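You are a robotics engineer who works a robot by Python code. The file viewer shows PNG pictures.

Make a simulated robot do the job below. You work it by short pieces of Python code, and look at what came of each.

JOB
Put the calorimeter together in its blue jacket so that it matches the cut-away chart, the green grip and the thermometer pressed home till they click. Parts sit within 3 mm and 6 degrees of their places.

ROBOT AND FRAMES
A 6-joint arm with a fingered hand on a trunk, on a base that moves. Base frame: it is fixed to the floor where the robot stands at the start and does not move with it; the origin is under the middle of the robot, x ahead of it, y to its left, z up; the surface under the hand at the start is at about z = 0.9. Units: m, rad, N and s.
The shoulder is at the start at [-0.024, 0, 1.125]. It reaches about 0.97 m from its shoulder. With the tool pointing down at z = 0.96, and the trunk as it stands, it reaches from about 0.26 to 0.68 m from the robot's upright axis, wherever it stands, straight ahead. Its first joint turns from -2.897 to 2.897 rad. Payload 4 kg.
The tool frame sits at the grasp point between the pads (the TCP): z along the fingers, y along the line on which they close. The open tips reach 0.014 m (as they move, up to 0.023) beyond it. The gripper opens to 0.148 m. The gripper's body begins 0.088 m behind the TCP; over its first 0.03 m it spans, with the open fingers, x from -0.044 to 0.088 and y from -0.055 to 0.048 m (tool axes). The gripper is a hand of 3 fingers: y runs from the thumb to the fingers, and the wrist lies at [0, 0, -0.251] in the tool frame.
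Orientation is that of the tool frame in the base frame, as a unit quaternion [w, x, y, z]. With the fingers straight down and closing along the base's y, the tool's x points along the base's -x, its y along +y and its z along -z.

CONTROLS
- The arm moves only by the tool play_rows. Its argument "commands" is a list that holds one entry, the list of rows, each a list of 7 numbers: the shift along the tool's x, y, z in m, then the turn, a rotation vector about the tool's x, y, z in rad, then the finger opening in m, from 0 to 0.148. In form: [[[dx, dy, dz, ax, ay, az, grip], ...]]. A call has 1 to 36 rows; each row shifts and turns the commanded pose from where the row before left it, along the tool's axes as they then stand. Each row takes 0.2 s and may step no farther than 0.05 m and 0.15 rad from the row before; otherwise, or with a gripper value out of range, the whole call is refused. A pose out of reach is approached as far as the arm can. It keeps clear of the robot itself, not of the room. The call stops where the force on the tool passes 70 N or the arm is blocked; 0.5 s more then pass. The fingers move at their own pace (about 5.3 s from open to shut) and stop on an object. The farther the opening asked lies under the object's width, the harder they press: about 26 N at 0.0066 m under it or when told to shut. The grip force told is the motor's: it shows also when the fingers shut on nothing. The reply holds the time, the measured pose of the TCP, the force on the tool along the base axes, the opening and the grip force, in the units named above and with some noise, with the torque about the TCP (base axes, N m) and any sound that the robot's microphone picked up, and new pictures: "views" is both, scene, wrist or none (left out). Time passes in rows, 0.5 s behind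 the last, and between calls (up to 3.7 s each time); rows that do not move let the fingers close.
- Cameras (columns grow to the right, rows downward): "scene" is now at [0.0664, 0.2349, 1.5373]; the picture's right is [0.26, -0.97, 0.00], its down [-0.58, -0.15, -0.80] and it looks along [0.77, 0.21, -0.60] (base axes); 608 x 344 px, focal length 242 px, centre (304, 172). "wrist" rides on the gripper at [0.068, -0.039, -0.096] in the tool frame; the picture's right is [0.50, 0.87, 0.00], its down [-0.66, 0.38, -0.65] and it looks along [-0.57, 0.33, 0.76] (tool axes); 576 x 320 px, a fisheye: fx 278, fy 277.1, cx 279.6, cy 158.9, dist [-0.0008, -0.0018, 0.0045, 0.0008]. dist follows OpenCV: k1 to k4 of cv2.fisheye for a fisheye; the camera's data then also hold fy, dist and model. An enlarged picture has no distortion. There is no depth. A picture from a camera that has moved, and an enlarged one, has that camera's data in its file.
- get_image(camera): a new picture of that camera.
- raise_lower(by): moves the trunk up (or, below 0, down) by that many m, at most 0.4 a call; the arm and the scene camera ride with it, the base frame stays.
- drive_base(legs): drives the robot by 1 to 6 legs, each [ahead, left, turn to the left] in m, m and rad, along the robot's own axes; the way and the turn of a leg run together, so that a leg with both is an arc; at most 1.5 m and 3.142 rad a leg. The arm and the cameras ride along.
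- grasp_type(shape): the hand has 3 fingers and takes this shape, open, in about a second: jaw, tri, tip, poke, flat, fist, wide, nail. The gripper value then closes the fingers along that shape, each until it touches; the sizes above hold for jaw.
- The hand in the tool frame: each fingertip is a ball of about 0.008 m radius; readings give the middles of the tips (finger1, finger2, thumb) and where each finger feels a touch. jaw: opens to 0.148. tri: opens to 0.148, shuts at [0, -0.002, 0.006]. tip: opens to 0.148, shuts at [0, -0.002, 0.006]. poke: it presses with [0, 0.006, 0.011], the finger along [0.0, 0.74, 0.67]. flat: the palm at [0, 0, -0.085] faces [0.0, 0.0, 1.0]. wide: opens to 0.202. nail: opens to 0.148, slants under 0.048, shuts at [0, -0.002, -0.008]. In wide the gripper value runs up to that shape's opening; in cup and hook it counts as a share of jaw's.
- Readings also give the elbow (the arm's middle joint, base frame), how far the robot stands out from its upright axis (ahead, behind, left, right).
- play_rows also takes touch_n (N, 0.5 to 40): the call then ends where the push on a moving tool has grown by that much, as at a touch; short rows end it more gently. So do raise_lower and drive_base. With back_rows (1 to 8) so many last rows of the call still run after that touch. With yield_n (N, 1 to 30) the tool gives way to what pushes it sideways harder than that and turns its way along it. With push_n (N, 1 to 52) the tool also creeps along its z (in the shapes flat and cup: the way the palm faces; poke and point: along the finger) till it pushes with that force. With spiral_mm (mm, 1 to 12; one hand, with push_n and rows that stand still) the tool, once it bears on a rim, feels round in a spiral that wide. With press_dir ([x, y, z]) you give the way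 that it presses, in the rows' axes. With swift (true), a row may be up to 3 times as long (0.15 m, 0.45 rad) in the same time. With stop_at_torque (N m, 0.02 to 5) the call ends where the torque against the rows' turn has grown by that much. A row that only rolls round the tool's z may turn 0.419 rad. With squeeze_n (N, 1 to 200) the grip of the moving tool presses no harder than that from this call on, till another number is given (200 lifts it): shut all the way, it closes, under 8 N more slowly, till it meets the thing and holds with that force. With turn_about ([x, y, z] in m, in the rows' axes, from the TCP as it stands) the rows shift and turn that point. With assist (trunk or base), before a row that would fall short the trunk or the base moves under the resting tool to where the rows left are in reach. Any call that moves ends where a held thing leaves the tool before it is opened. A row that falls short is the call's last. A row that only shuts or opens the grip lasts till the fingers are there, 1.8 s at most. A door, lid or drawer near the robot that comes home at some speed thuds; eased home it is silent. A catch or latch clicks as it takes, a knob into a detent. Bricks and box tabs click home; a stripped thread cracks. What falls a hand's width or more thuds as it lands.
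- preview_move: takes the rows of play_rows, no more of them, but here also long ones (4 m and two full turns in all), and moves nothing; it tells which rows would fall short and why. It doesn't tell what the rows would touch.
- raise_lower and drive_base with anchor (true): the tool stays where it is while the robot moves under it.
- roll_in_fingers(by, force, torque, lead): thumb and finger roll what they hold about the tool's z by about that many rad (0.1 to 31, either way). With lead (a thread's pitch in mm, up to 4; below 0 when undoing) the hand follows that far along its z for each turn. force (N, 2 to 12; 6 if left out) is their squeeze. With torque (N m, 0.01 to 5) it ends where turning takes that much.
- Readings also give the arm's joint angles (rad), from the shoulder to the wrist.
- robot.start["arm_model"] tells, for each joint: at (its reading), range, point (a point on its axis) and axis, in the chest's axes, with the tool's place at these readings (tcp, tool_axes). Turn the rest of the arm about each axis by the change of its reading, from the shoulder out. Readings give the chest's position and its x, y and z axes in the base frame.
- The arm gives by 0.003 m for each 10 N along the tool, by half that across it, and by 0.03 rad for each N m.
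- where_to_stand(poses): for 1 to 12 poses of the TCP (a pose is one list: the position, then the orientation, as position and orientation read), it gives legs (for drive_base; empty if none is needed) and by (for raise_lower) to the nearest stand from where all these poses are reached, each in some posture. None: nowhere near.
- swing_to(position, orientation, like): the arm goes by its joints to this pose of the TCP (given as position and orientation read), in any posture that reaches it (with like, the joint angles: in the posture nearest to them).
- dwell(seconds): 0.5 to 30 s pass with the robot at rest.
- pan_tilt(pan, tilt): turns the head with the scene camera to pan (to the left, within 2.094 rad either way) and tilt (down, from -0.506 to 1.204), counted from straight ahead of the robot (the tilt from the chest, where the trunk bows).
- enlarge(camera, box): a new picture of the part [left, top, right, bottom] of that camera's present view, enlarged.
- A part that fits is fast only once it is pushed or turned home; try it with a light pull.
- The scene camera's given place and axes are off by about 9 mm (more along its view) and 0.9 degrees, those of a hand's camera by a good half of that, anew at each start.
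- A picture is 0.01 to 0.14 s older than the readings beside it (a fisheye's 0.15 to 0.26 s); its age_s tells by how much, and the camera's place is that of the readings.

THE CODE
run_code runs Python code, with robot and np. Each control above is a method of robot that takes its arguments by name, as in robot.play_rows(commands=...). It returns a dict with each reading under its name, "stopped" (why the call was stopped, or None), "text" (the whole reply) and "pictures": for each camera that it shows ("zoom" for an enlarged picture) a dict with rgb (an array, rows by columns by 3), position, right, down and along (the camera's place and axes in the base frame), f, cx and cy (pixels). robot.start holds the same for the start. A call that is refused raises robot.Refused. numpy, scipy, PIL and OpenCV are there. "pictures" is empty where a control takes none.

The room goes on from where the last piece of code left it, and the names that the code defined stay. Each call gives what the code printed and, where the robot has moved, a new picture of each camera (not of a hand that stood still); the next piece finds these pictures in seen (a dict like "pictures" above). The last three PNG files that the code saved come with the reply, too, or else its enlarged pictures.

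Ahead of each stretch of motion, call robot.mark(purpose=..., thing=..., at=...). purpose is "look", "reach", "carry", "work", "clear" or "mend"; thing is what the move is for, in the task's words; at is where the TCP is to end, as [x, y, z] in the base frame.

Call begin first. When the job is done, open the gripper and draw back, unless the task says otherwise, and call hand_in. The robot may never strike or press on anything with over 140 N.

Request:
begin()

```text
The code runs in /workdir/runs/start0.
t: 0.0
position: [0.3256, 0.1167, 1.2338]
orientation: [0.0, 0.0, 1.0, 0.0]
wrist_force: [-0.4, 0.4, 0.2]
torque: [0.0, -0.01, -0.01]
gripper_width: 0.1477
finger_force: 0.1
shape: jaw
fingertips: [[0.0707, 0.0412, 0.0054], [-0.0712, 0.0414, 0.0061], [0.0001, -0.0817, 0.0058]]
joint angles: [-0.37, -0.169, 0.0, 1.772, -0.049, 1.415, -1.196]
elbow: [0.0016, -0.0087, 1.5016]
trunk travel left (down, up): [-0.275, 0.042]
robot x, y, heading: [-0.0027, -0.0023, -0.001]
stands out: [0.408, 0.278, 0.347, 0.26]
chest position: [-0.0546, 0.0005, 1.1296]
chest axes: [[0.9912, 0.0, -0.1324], [0.0, 1.0, 0.0], [0.1324, 0.0, 0.9912]]
head pan, tilt: [0.26, 0.642]
at 0 s; pictures: scene, wrist
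```

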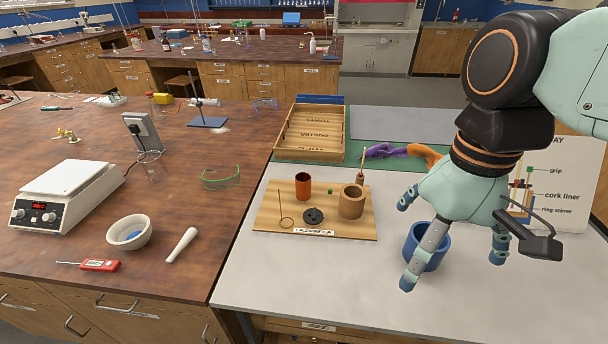

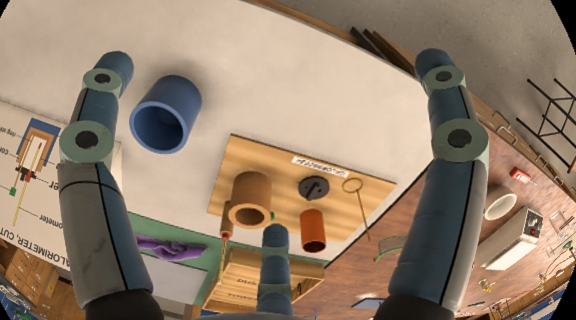

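```python
from PIL import Image
import cv2, json
print(robot.start.keys())
print(robot.start['arm_model'])
def save(p,name):
    Image.fromarray(np.asarray(p['rgb']).astype(np.uint8)).save(name)
def info(p):
    return {k:v for k,v in p.items() if k!='rgb'}
for k,p in robot.start['pictures'].items(): print(k,info(p),p['rgb'].shape)
r=robot.enlarge(camera='scene',box=[245,135,395,245]); z1=r['pictures']['zoom']; print(info(z1), z1['rgb'].shape); save(z1,'z1.png')
r=robot.enlarge(camera='wrist',box=[0,90,130,270]); z2=r['pictures']['zoom']; print(info(z2)); save(z2,'z2.png')
r=robot.enlarge(camera='wrist',box=[200,130,400,270]); z3=r['pictures']['zoom']; save(z3,'z3.png')
```

```text
dict_keys(['stopped', 'text', 't', 'position', 'orientation', 'wrist_force', 'torque', 'gripper_width', 'finger_force', 'shape', 'fingertips', 'joint angles', 'elbow', 'trunk travel left (down, up)', 'robot x, y, heading', 'stands out', 'chest position', 'chest axes', 'head pan, tilt', 'pictures', 'arm_model'])
{'at': [-0.37053, -0.16965, 0.0, 1.77186, -0.04852, 1.41511, -1.19555], 'range': [[-2.86234, 2.86234], [-1.46608, 2.05949], [0.0, 0.0], [0.03491, 2.56563], [-2.86234, 2.86234], [-2.00713, 2.00713], [-3.00197, 3.00197]], 'point': [[0.03, 0.0, -0.1675], [0.03, 0.0, 0.0], [0.0123, -0.0069, 0.1107], [0.006, -0.0093, 0.3754], [0.1101, 0.0311, 0.41], [0.3291, 0.1162, 0.4026], [0.3384, 0.1162, 0.3332]], 'axis': [[0.0, 0.0, -1.0], [-0.3621, 0.9321, 0.0], [0.0, 0.0, 0.0], [-0.3621, 0.9321, 0.0], [0.9317, 0.3619, -0.0314], [-0.3631, 0.9305, -0.0486], [0.1329, 0.0001, -0.9911]], 'slides': [False, False, False, False, False, False, False], 'tcp': [0.3624, 0.1162, 0.1541], 'tool_axes': [[-0.9911, 0.0002, -0.1329], [0.0002, 1.0, 0.0001], [0.1329, 0.0001, -0.9911]]}
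scene {'position': array([0.0664, 0.2349, 1.5373]), 'right': array([ 0.2567, -0.9665,  0.    ]), 'down': array([-0.5783, -0.1536, -0.8013]), 'along': array([ 0.7744,  0.2057, -0.5983]), 'f': 241.8, 'cx': 304.0, 'cy': 172.0, 'age_s': 0.021} (344, 608, 3)
wrist {'position': array([0.2566, 0.0778, 1.3298]), 'right': array([-4.991e-01,  8.665e-01,  3.000e-04]), 'down': array([0.6558, 0.3776, 0.6537]), 'along': array([ 0.5663,  0.3265, -0.7567]), 'f': 278.0, 'cx': 279.6, 'cy': 158.9, 'fy': 277.1, 'dist': array([-0.0008, -0.0018,  0.0045,  0.0008]), 'model': 'fisheye', 'age_s': 0.17} (320, 576, 3)
{'position': array([0.0664, 0.2349, 1.5373]), 'right': array([ 0.2567, -0.9665,  0.    ]), 'down': array([-0.5783, -0.1536, -0.8013]), 'along': array([ 0.7744,  0.2057, -0.5983]), 'f': 756.1, 'cx': 254.0, 'cy': 115.7, 'age_s': 0.021} (344, 608, 3)
{'position': array([0.2566, 0.0778, 1.3298]), 'right': array([-4.991e-01,  8.665e-01,  3.000e-04]), 'down': array([0.6558, 0.3776, 0.6537]), 'along': array([ 0.5663,  0.3265, -0.7567]), 'f': 510.8, 'cx': 881.5, 'cy': 214.7, 'age_s': 0.17}
at 0 s; pictures: z1.png, z2.png, z3.png
```

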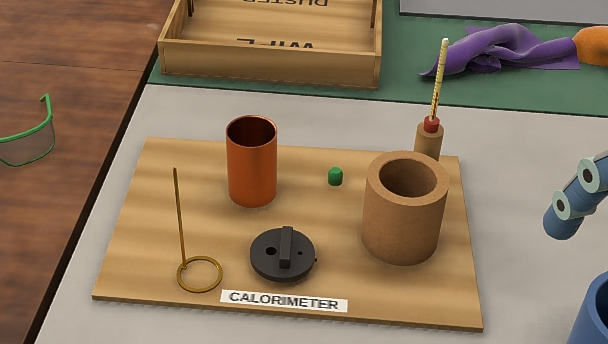

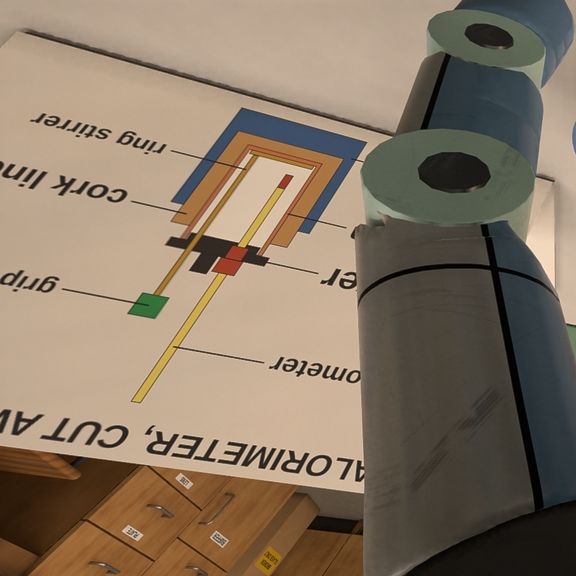

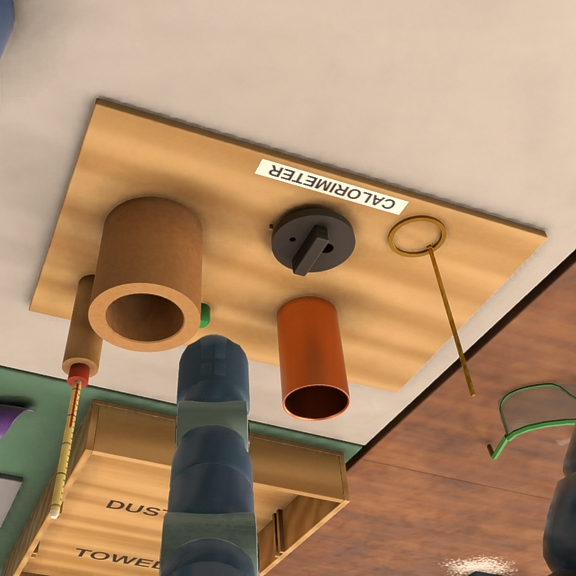

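```python
def zoom(cam,box,name=None,rot=False,scale=1):
    r=robot.enlarge(camera=cam,box=[int(b) for b in box]); z=r['pictures']['zoom']
    if name:
        im=Image.fromarray(np.asarray(z['rgb']).astype(np.uint8))
        if scale!=1: im=im.resize((int(im.width*scale),int(im.height*scale)),Image.LANCZOS)
        if rot: im=im.rotate(180)
        im.save(name)
    return z
zc=zoom('wrist',[0,110,70,215],'z1.png',rot=True,scale=1.7)
zcs=zoom('scene',[490,130,600,240],'z2.png',scale=1.7)
zl=zoom('scene',[295,200,335,230],'z3.png',scale=1.7)
print(info(zl))
```

```text
{'position': array([0.0664, 0.2349, 1.5373]), 'right': array([ 0.2567, -0.9665,  0.    ]), 'down': array([-0.5783, -0.1536, -0.8013]), 'along': array([ 0.7744,  0.2057, -0.5983]), 'f': 2772.2, 'cx': 177.9, 'cy': -321.1, 'age_s': 0.021}
at 0 s; pictures: z1.png, z2.png, z3.png
```

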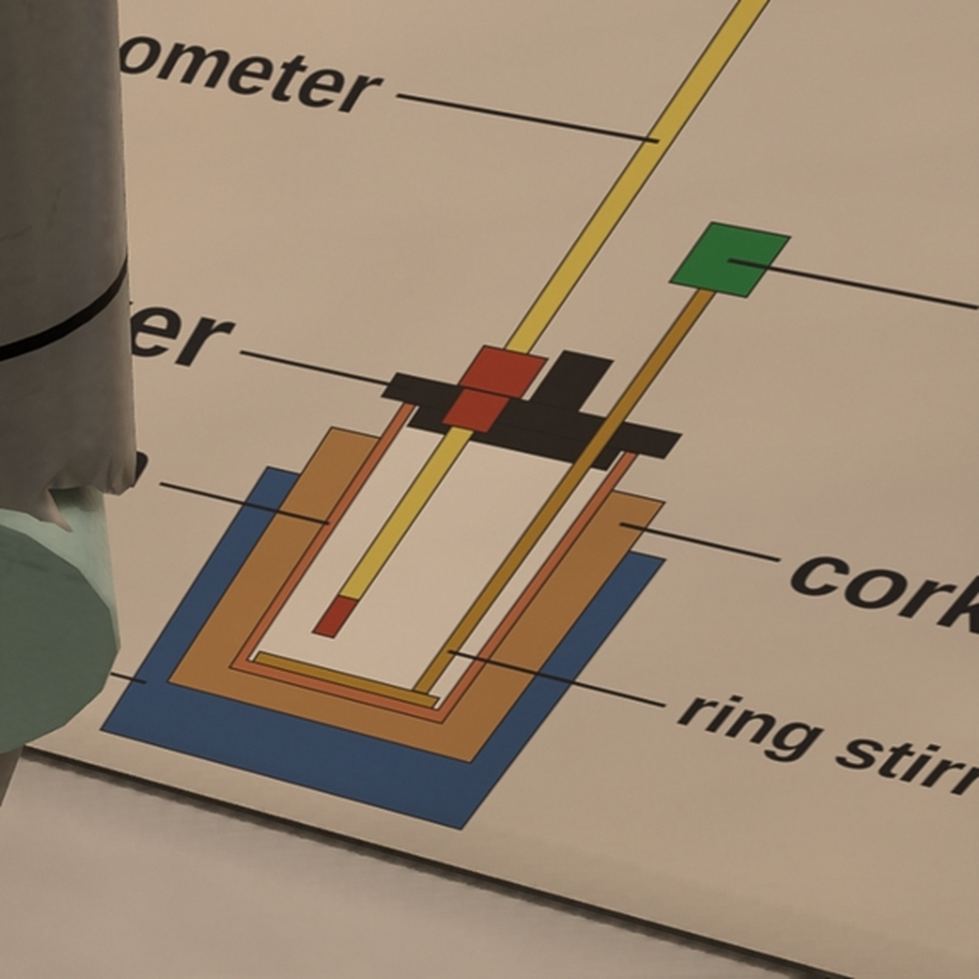

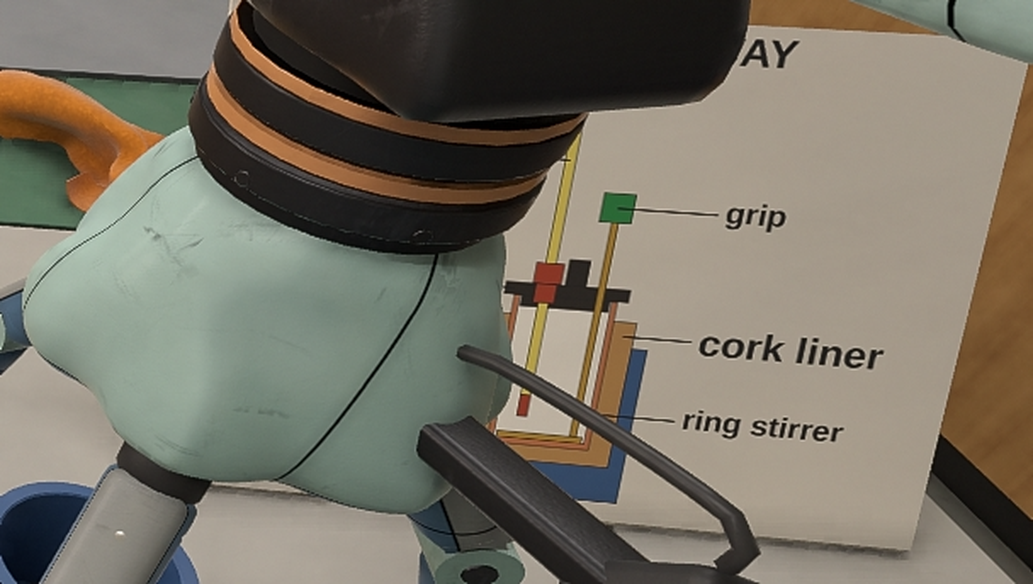

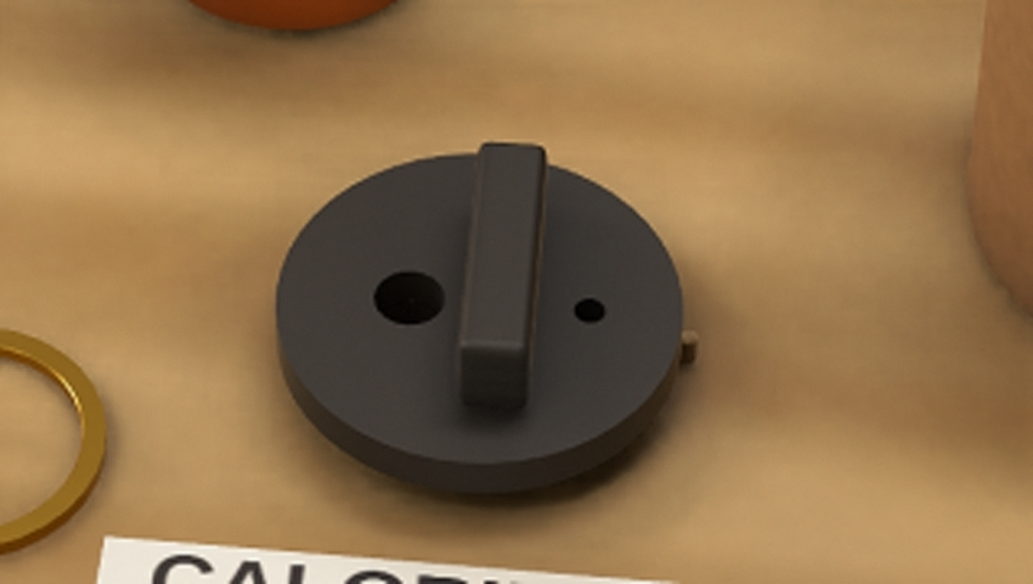

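```python
S={}
S['stir']=zoom('scene',[265,183,315,233],'z1.png',scale=2)
S['therm']=zoom('scene',[335,142,385,192],'z2.png',scale=2)
S['can']=zoom('scene',[288,165,348,205],'z3.png',scale=2)
for k in S: print(k,info(S[k]))
```

```text
stir {'position': array([0.0664, 0.2349, 1.5373]), 'right': array([ 0.2567, -0.9665,  0.    ]), 'down': array([-0.5783, -0.1536, -0.8013]), 'along': array([ 0.7744,  0.2057, -0.5983]), 'f': 1663.3, 'cx': 400.3, 'cy': -75.7, 'age_s': 0.021}
therm {'position': array([0.0664, 0.2349, 1.5373]), 'right': array([ 0.2567, -0.9665,  0.    ]), 'down': array([-0.5783, -0.1536, -0.8013]), 'along': array([ 0.7744,  0.2057, -0.5983]), 'f': 1663.3, 'cx': -81.3, 'cy': 206.4, 'age_s': 0.021}
can {'position': array([0.0664, 0.2349, 1.5373]), 'right': array([ 0.2567, -0.9665,  0.    ]), 'down': array([-0.5783, -0.1536, -0.8013]), 'along': array([ 0.7744,  0.2057, -0.5983]), 'f': 2079.2, 'cx': 183.6, 'cy': 60.2, 'age_s': 0.021}
at 0 s; pictures: z1.png, z2.png, z3.png
```

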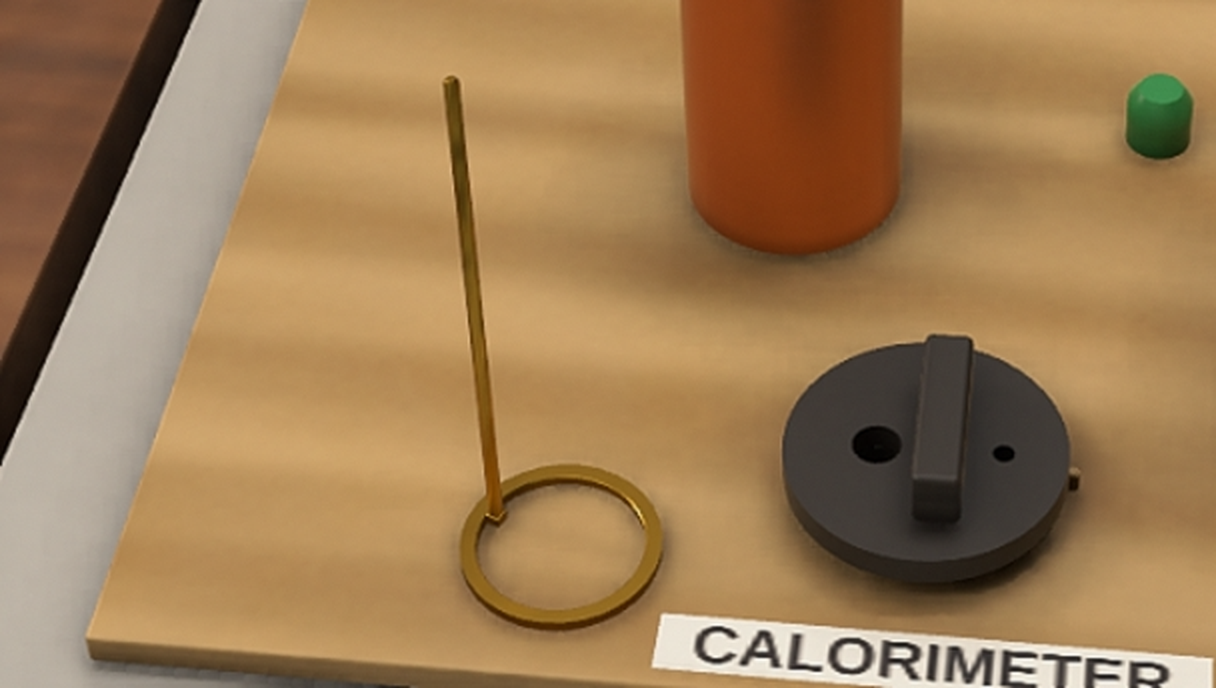

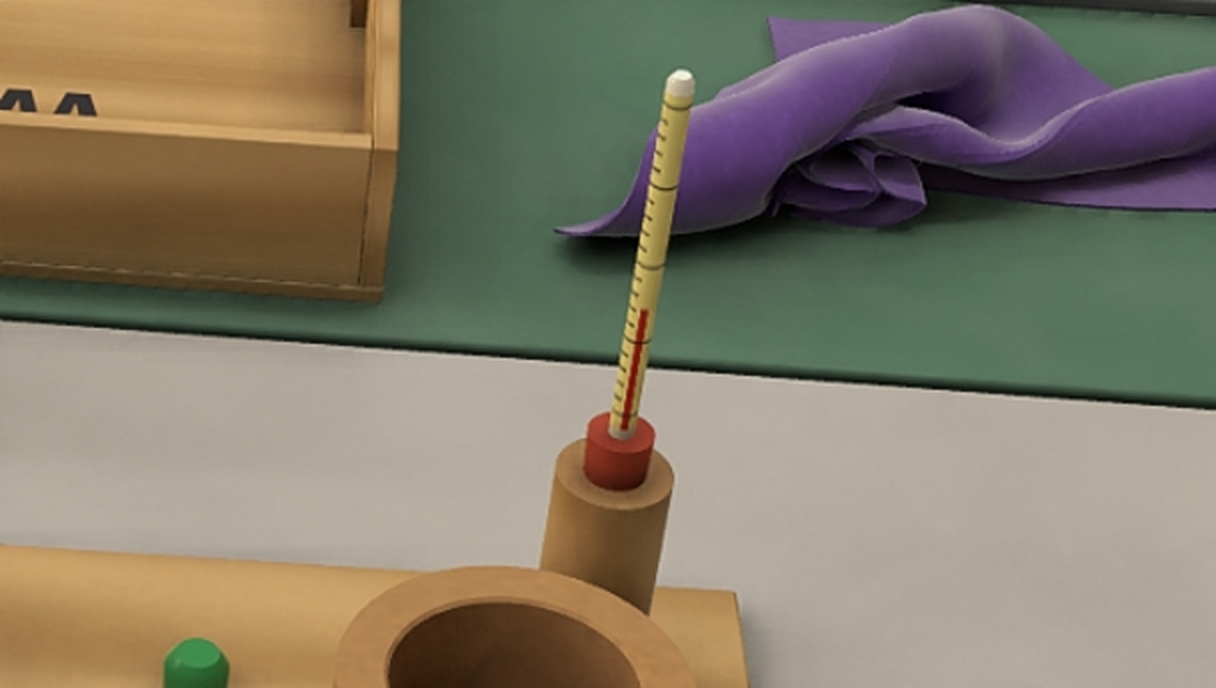

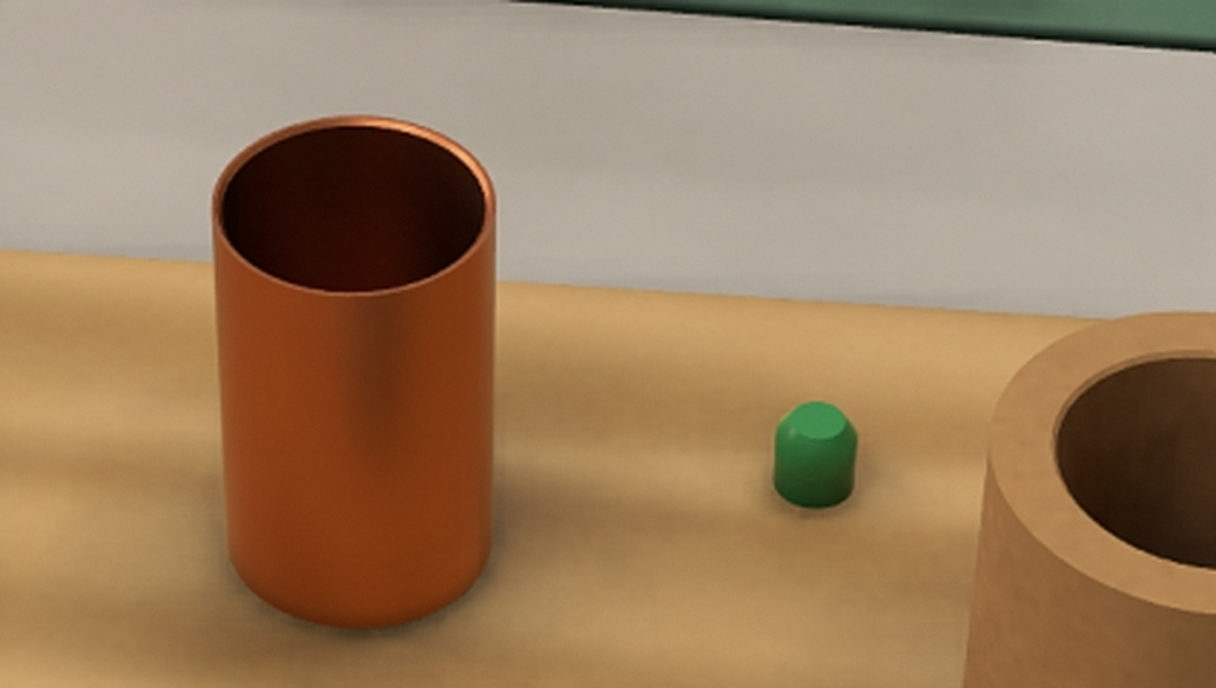

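```python
W={}
W['stir']=zoom('wrist',[295,170,375,250],'z1.png',scale=1.75)
W['therm']=zoom('wrist',[205,165,285,275],'z2.png',scale=1.75)
W['jack']=zoom('wrist',[122,70,210,158],'z3.png',scale=1.75)
for k in W: print(k,info(W[k]))
```

```text
stir {'position': array([0.2566, 0.0778, 1.3298]), 'right': array([-4.991e-01,  8.665e-01,  3.000e-04]), 'down': array([0.6558, 0.3776, 0.6537]), 'along': array([ 0.5663,  0.3265, -0.7567]), 'f': 1822.3, 'cx': -101.3, 'cy': -73.3, 'age_s': 0.17}
therm {'position': array([0.2566, 0.0778, 1.3298]), 'right': array([-4.991e-01,  8.665e-01,  3.000e-04]), 'down': array([0.6558, 0.3776, 0.6537]), 'along': array([ 0.5663,  0.3265, -0.7567]), 'f': 1322.9, 'cx': 468.2, 'cy': -29.2, 'age_s': 0.17}
jack {'position': array([0.2566, 0.0778, 1.3298]), 'right': array([-4.991e-01,  8.665e-01,  3.000e-04]), 'down': array([0.6558, 0.3776, 0.6537]), 'along': array([ 0.5663,  0.3265, -0.7567]), 'f': 1412.0, 'cx': 937.2, 'cy': 555.4, 'age_s': 0.17}
at 0 s; pictures: z1.png, z2.png, z3.png
```

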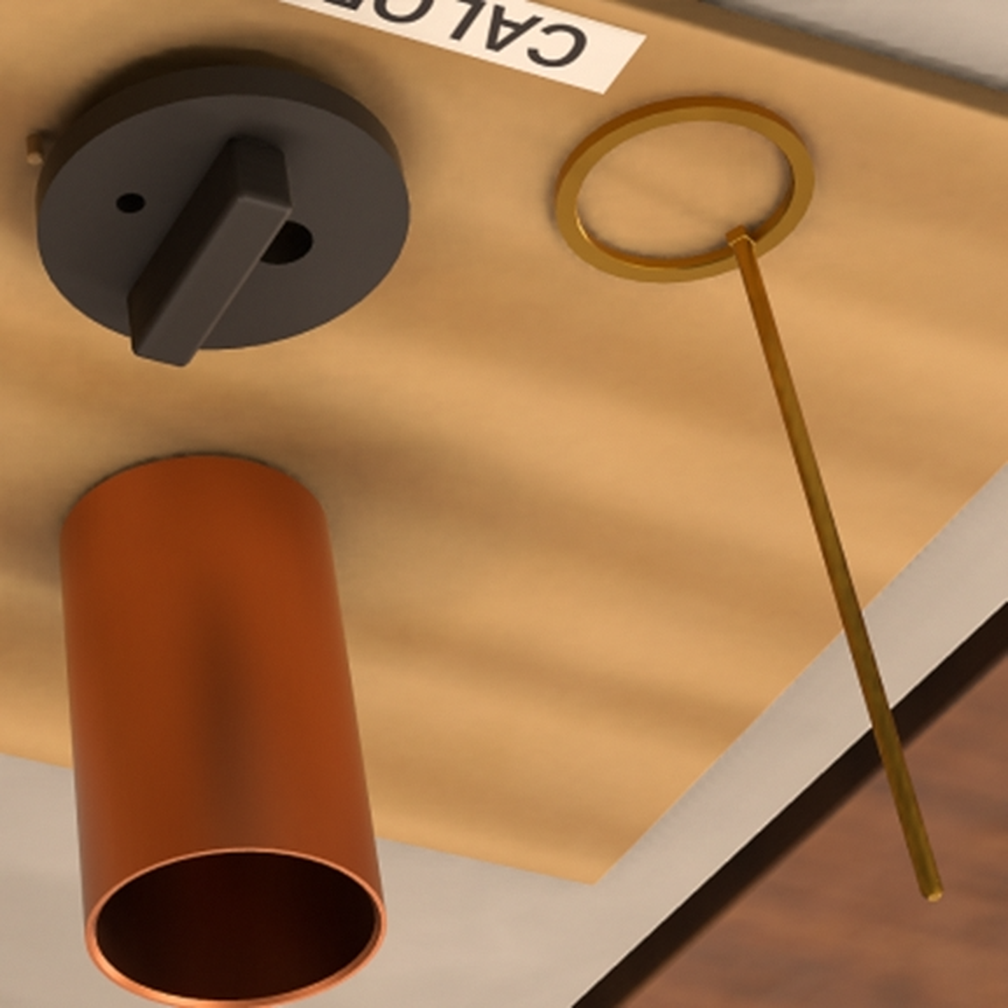

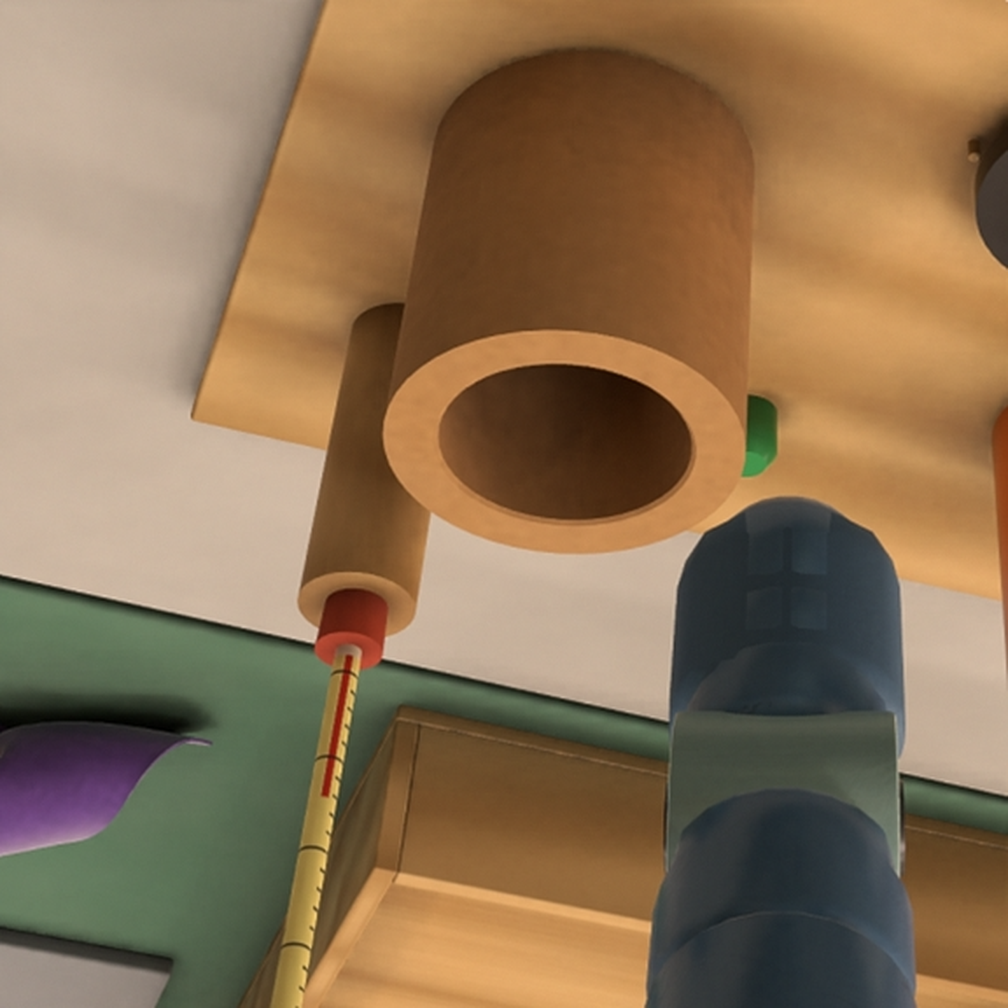

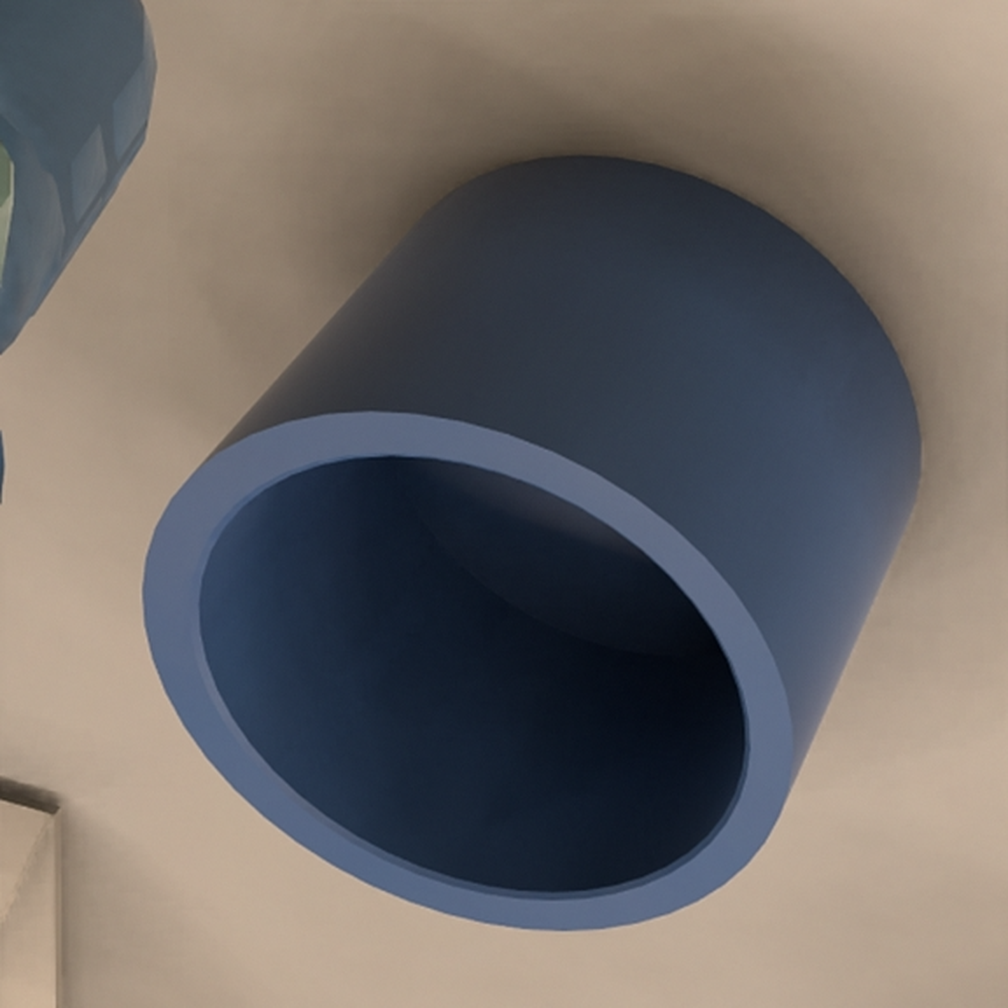

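```python
from scipy.spatial.transform import Rotation as Rot
from scipy.optimize import least_squares
np.set_printoptions(precision=4,suppress=True,linewidth=160)
def ray(c,u,v,s=1):
    u=u/s; v=v/s
    d=np.array(c['along'])+np.array(c['right'])*(u-c['cx'])/c['f']+np.array(c['down'])*(v-c['cy'])/c['f']
    return np.array(c['position']),d/np.linalg.norm(d)
def tri(*rays):
    A=np.zeros((3,3));b=np.zeros(3)
    for o,d in rays:
        M=np.eye(3)-np.outer(d,d);A+=M;b+=M@o
    p=np.linalg.solve(A,b)
    return p,[round(float(np.linalg.norm(np.cross(p-o,d))),4) for o,d in rays]
def onz(r,z):
    o,d=r; return o+d*(z-o[2])/d[2]
for n,a,b in [('rodtop',(451,80),(933,897)),('hole',(1003.5,453),(130,203)),('peg',(1075,471),(35,157)),('rodbase',(496,516),(739,238)),('lab1',(661,614),(605,93)),('lab2',(652,667),(646,36))]:
    print(n,tri(ray(S['stir'],*a,2),ray(W['stir'],*b,1.75)), onz(ray(S['stir'],*a,2),0.91),onz(ray(W['stir'],*b,1.75),0.91))
print('cantop',tri(ray(S['can'],354,205,2),ray(W['stir'],236,928,1.75)))
print('thermtop',tri(ray(S['therm'],681,76,2),ray(z3,55,516)))
print('thermcollar',tri(ray(S['therm'],621,433,2),ray(W['therm'],349,651,1.75)))
print('linertop',tri(ray(z1,407,178),ray(W['therm'],566,441,1.75)))
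print('corner',tri(ray(S['therm'],737,592,2),ray(W['therm'],193,418,1.75)))
print('corner',tri(ray(z1,483,328),ray(z3,96,100)))
print('corner',tri(ray(z1,92,297),ray(z3,548,236)))
print('corner',tri(ray(z1,147,137),ray(z3,400,392)))
print(onz(ray(W['jack'],470,672,1.75),0.99))
```

```text
rodtop (array([0.558 , 0.4439, 1.0697]), [0.0095, 0.0095]) [0.7447 0.5194 0.91  ] [0.7201 0.6537 0.91  ]
hole (array([0.5854, 0.3252, 0.9589]), [0.01, 0.01]) [0.644  0.3351 0.91  ] [0.614  0.3516 0.91  ]
peg (array([0.5895, 0.3088, 0.9527]), [0.0103, 0.0103]) [0.6427 0.3164 0.91  ] [0.6124 0.3291 0.91  ]
rodbase (array([0.553 , 0.4384, 0.9406]), [0.0097, 0.0097]) [0.5911 0.4526 0.91  ] [0.5635 0.459  0.91  ]
lab1 (array([0.5343, 0.3922, 0.9421]), [0.0092, 0.0092]) [0.5718 0.4039 0.91  ] [0.5454 0.4114 0.91  ]
lab2 (array([0.5201, 0.3898, 0.9416]), [0.009, 0.009]) [0.5559 0.4014 0.91  ] [0.5302 0.4086 0.91  ]
cantop (array([0.6815, 0.404 , 1.0256]), [0.0121, 0.0121])
thermtop (array([0.7467, 0.2214, 1.1308]), [0.0136, 0.0136])
thermcollar (array([0.7335, 0.2188, 1.0376]), [0.013, 0.013])
linertop (array([0.6463, 0.2338, 1.0277]), [0.0113, 0.0113])
corner (array([0.7784, 0.1798, 0.9571]), [0.0144, 0.0144])
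corner (array([0.5341, 0.143 , 0.965 ]), [0.0093, 0.0093])
corner (array([0.4976, 0.5167, 0.9357]), [0.0089, 0.0089])
corner (array([0.7342, 0.5523, 0.9448]), [0.0137, 0.0137])
[0.5504 0.0251 0.99  ]
at 0 s; pictures: none, as the robot has not moved
```

```python
sc0=robot.start['pictures']['scene']; wr0=robot.start['pictures']['wrist']
def rayf(c,u,v):
    x=(u-c['cx'])/c['f']; y=(v-c['cy'])/c['fy']; td=np.hypot(x,y); t=td
    k=c['dist']
    for i in range(20): t=td/(1+k[0]*t**2+k[1]*t**4+k[2]*t**6+k[3]*t**8)
    d=np.cos(t)*np.array(c['along'])+np.sin(t)*(x/td*np.array(c['right'])+y/td*np.array(c['down']))
    return np.array(c['position']),d
for uv in [(210,304),(400,326),(540,342),(0,281),(270,163)]: print(uv,onz(ray(sc0,*uv),0.9))
for uv in [(245,1),(330,35),(412,78)]: print(uv,onz(rayf(wr0,*uv),0.9))
print('liner',onz(ray(W['therm'],566,441,1.75),0.995),onz(ray(z1,407,178),0.995))
print('can',onz(ray(W['stir'],236,928,1.75),0.995),onz(ray(S['can'],354,205,2),0.995))
print('collar',onz(ray(W['therm'],349,651,1.75),1.005),onz(ray(S['therm'],621,433,2),1.005))
print('grip',onz(ray(S['can'],818,420,2),0.93))
q=[0,0,1,0]
P=[[0.55,0.025,1.0],[0.55,0.025,1.22],[0.68,0.25,0.98],[0.68,0.25,1.12],[0.72,0.43,0.98],[0.72,0.43,1.14],[0.785,0.235,1.04],[0.785,0.235,1.18],[0.6,0.35,0.925],[0.56,0.455,1.02],[0.56,0.455,1.17],[0.735,0.32,0.925]]
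r=robot.where_to_stand(poses=[p+q for p in P]); print(r['text'])
zoom('scene',[150,250,450,344],'z1.png',scale=2)
zoom('wrist',[300,0,576,160],'z2.png',scale=1.5)
```

```text
(210, 304) [0.2872 0.5411 0.9   ]
(400, 326) [0.3584 0.0763 0.9   ]
(540, 342) [ 0.4056 -0.229   0.9   ]
(0, 281) [0.1932 1.1326 0.9   ]
(270, 163) [0.9182 0.6243 0.9   ]
(245, 1) [0.3345 0.0636 0.9   ]
(330, 35) [0.3165 0.2034 0.9   ]
(412, 78) [0.2947 0.3724 0.9   ]
liner [0.6686 0.2469 0.995 ] [0.7021 0.2328 0.995 ]
can [0.7022 0.4273 0.995 ] [0.7386 0.4164 0.995 ]
collar [0.7606 0.2319 1.005 ] [0.8001 0.2147 1.005 ]
grip [0.7705 0.3181 0.93  ]
legs: None
by: None
at 0 s; pictures: scene, wrist, z1.png, z2.png
```

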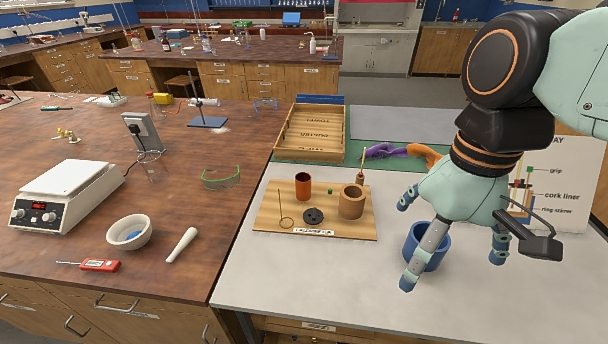

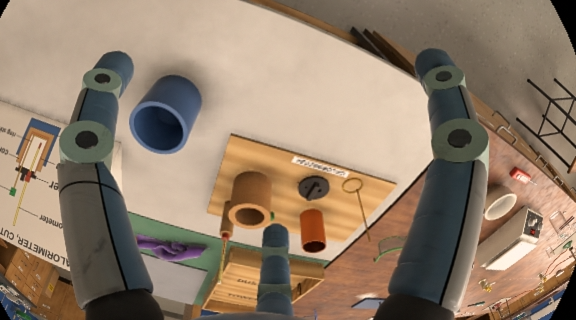

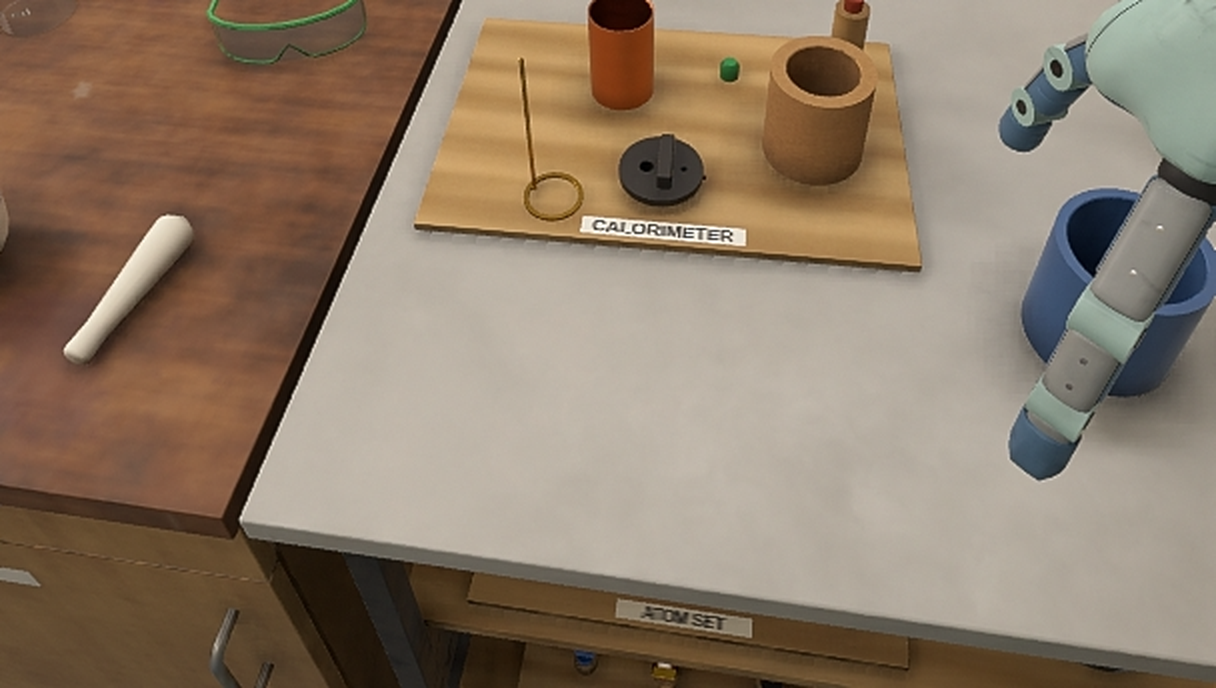

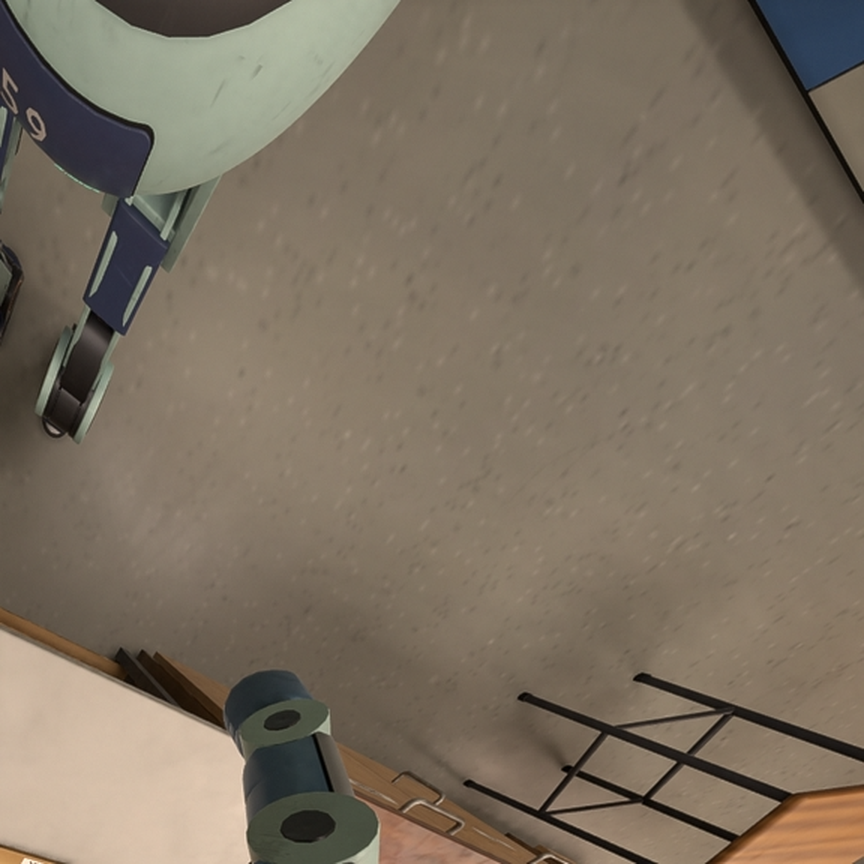

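```python
names=['jack lo','jack hi','liner lo','liner hi','can lo','can hi','th lo','th hi','cover','st lo','st hi','grip']
for n,p in zip(names,P):
    r=robot.where_to_stand(poses=[p+q]); print(n,p,r['legs'],r['by'])
zb=zoom('wrist',[100,0,520,20],'z1.png',scale=1.75); print(info(zb))
zb2=zoom('wrist',[30,0,560,10],'z2.png',scale=1.75); print(info(zb2))
```

```text
jack lo [0.55, 0.025, 1.0] [[0.075, 0.0, 0.0]] 0.0
jack hi [0.55, 0.025, 1.22] [[0.15, 0.0, 0.0]] 0.0
liner lo [0.68, 0.25, 0.98] [[0.15, 0.0, 0.0]] 0.0
liner hi [0.68, 0.25, 1.12] [[0.15, 0.0, 0.0]] 0.0
can lo [0.72, 0.43, 0.98] [[0.075, 0.375, 0.0]] 0.0
can hi [0.72, 0.43, 1.14] None None
th lo [0.785, 0.235, 1.04] None None
th hi [0.785, 0.235, 1.18] None None
cover [0.6, 0.35, 0.925] [[0.075, 0.15, 0.0]] 0.0
st lo [0.56, 0.455, 1.02] [[0.075, 0.225, 0.0]] 0.0
st hi [0.56, 0.455, 1.17] [[0.075, 0.375, 0.0]] 0.0
grip [0.735, 0.32, 0.925] [[0.15, 0.0, 0.0], [0.0, 0.0, -0.262]] 0.0
{'position': array([0.2566, 0.0778, 1.3298]), 'right': array([-0.4991,  0.8665,  0.0003]), 'down': array([0.6558, 0.3776, 0.6537]), 'along': array([ 0.5663,  0.3265, -0.7567]), 'f': 253.3, 'cx': 221.3, 'cy': 475.1, 'age_s': 0.17}
{'position': array([0.2566, 0.0778, 1.3298]), 'right': array([-0.4991,  0.8665,  0.0003]), 'down': array([0.6558, 0.3776, 0.6537]), 'along': array([ 0.5663,  0.3265, -0.7567]), 'f': 157.8, 'cx': 237.4, 'cy': 338.2, 'age_s': 0.17}
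at 0 s; pictures: scene, wrist, z1.png, z2.png
```

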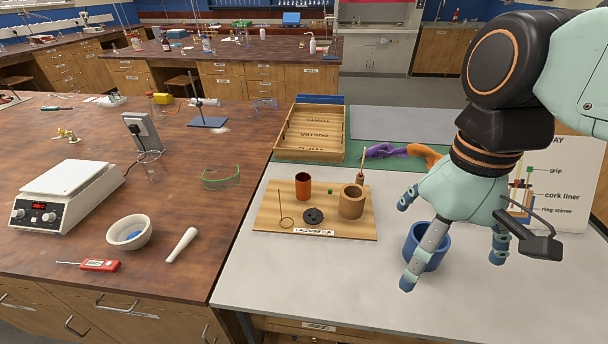

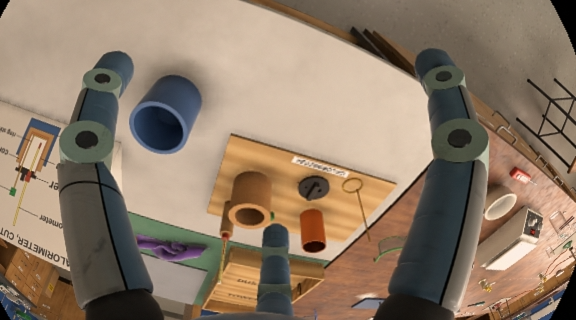

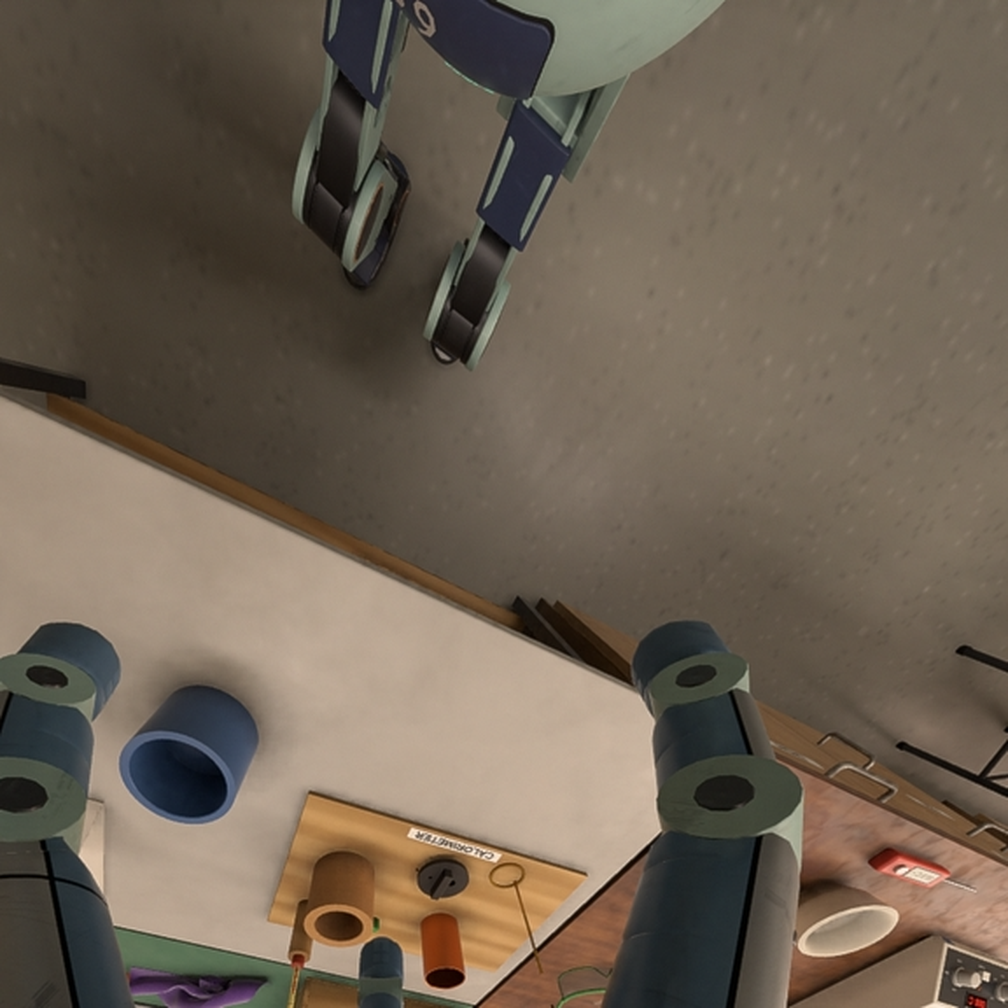

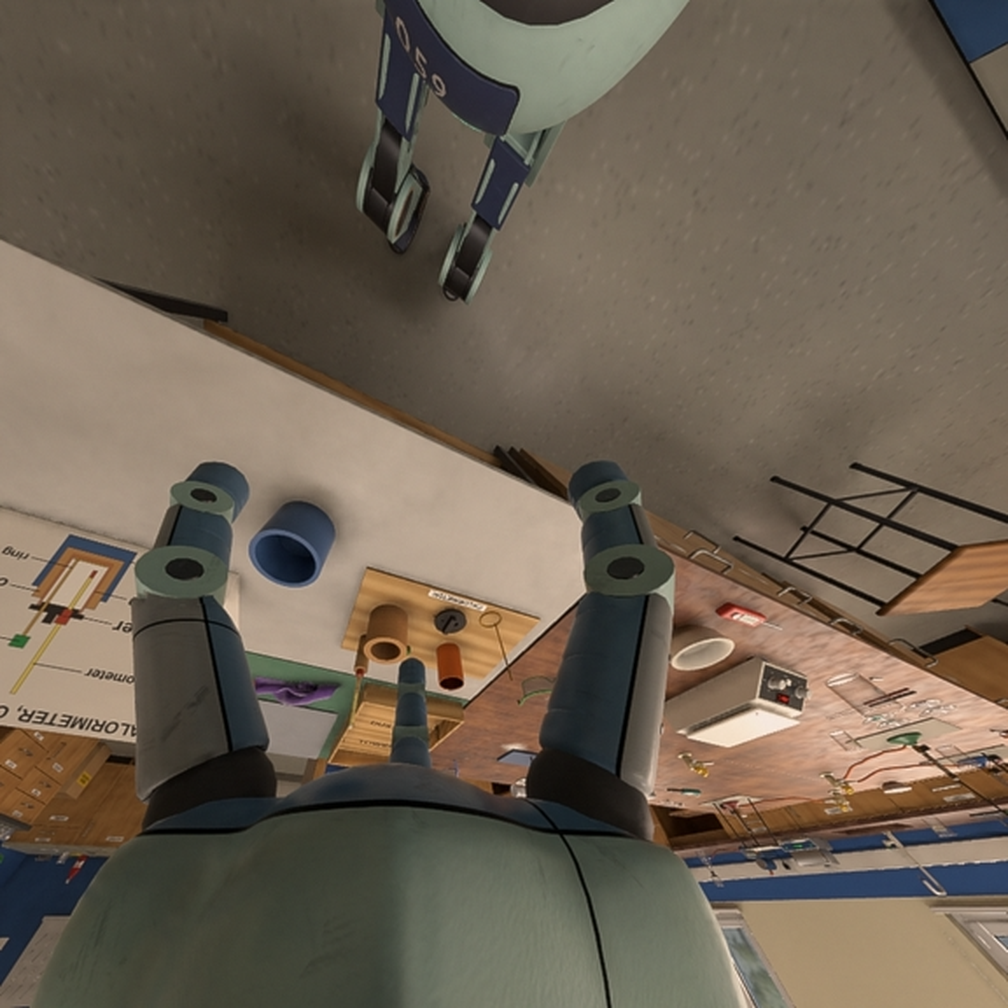

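```python
for z in [0,0.3,0.35,0.4,0.45,0.5,0.55,0.6]:
    print(z,onz(ray(zb,452,358,1.75),z),onz(ray(zb,325,250,1.75),z),'toe',onz(ray(zb,443,363,1.75),z),onz(ray(zb,358,287,1.75),z))
for z in [0.6,0.7,0.8,0.9,1.0]:
    print(z,onz(ray(zb2,505,133,1.75),z),onz(ray(zb2,445,108,1.75),z),onz(ray(zb2,395,60,1.75),z),onz(ray(zb2,383,5,1.75),z))
print('edge',[onz(ray(zb,*uv,1.75),0.9) for uv in [(0,398),(300,534),(630,685)]])
print('leg foot',onz(ray(zb,518,597,1.75),0.0),onz(ray(zb,85,390,1.75),0.0))
for p in [[0.76,0.232,1.04],[0.76,0.232,1.08],[0.76,0.232,1.12],[0.70,0.427,1.04],[0.70,0.427,1.08],[0.74,0.15,1.0],[0.78,0.0,1.0],[0.82,0.0,1.0],[0.84,-0.1,1.0]]:
    r=robot.where_to_stand(poses=[p+q]); print(p,r['legs'],r['by'])
```

```text
0 [0.0674 0.1233 0.    ] [ 0.0723 -0.1615  0.    ] toe [0.0825 0.1112 0.    ] [ 0.0808 -0.088   0.    ]
0.3 [0.1101 0.113  0.3   ] [ 0.1138 -0.1075  0.3   ] toe [0.1218 0.1037 0.3   ] [ 0.1205 -0.0506  0.3   ]
0.35 [0.1172 0.1113 0.35  ] [ 0.1208 -0.0985  0.35  ] toe [0.1284 0.1024 0.35  ] [ 0.1271 -0.0444  0.35  ]
0.4 [0.1243 0.1096 0.4   ] [ 0.1277 -0.0895  0.4   ] toe [0.1349 0.1012 0.4   ] [ 0.1337 -0.0382  0.4   ]
0.45 [0.1314 0.1079 0.45  ] [ 0.1346 -0.0805  0.45  ] toe [0.1414 0.0999 0.45  ] [ 0.1403 -0.0319  0.45  ]
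0.5 [0.1385 0.1062 0.5   ] [ 0.1416 -0.0715  0.5   ] toe [0.148  0.0987 0.5   ] [ 0.1469 -0.0257  0.5   ]
0.55 [0.1457 0.1045 0.55  ] [ 0.1485 -0.0625  0.55  ] toe [0.1545 0.0974 0.55  ] [ 0.1535 -0.0194  0.55  ]
0.6 [0.1528 0.1028 0.6   ] [ 0.1554 -0.0535  0.6   ] toe [0.1611 0.0962 0.6   ] [ 0.1601 -0.0132  0.6   ]
0.6 [-0.0148  0.0699  0.6   ] [ 0.0125 -0.0152  0.6   ] [ 0.0177 -0.0905  0.6   ] [-0.0048 -0.1187  0.6   ]
0.7 [0.0224 0.071  0.7   ] [ 0.046  -0.0025  0.7   ] [ 0.0505 -0.0675  0.7   ] [ 0.031  -0.0918  0.7   ]
0.8 [0.0596 0.0721 0.8   ] [0.0794 0.0103 0.8   ] [ 0.0832 -0.0444  0.8   ] [ 0.0668 -0.0648  0.8   ]
0.9 [0.0968 0.0732 0.9   ] [0.1128 0.023  0.9   ] [ 0.1159 -0.0213  0.9   ] [ 0.1026 -0.0379  0.9   ]
1.0 [0.134  0.0742 1.    ] [0.1463 0.0358 1.    ] [0.1487 0.0017 1.    ] [ 0.1385 -0.011   1.    ]
edge [array([ 0.3678, -0.1684,  0.9   ]), array([0.3373, 0.0428, 0.9   ]), array([0.2904, 0.3767, 0.9   ])]
leg foot [0.3438 0.539  0.    ] [ 0.4961 -0.5271  0.    ]
[0.76, 0.232, 1.04] [[0.15, 0.0, 0.0], [0.0, 0.0, -1.047]] 0.0
[0.76, 0.232, 1.08] None None
[0.76, 0.232, 1.12] None None
[0.7, 0.427, 1.04] [[0.075, 0.375, 0.0]] 0.0
[0.7, 0.427, 1.08] [[0.075, 0.375, 0.0]] 0.0
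[0.74, 0.15, 1.0] [[0.15, 0.0, 0.0]] 0.0
[0.78, 0.0, 1.0] [[0.15, 0.0, 0.0]] 0.0
[0.82, 0.0, 1.0] [[0.15, 0.0, 0.0], [0.0, 0.0, 1.571]] 0.0
[0.84, -0.1, 1.0] None None
at 0 s; pictures: scene, wrist
```

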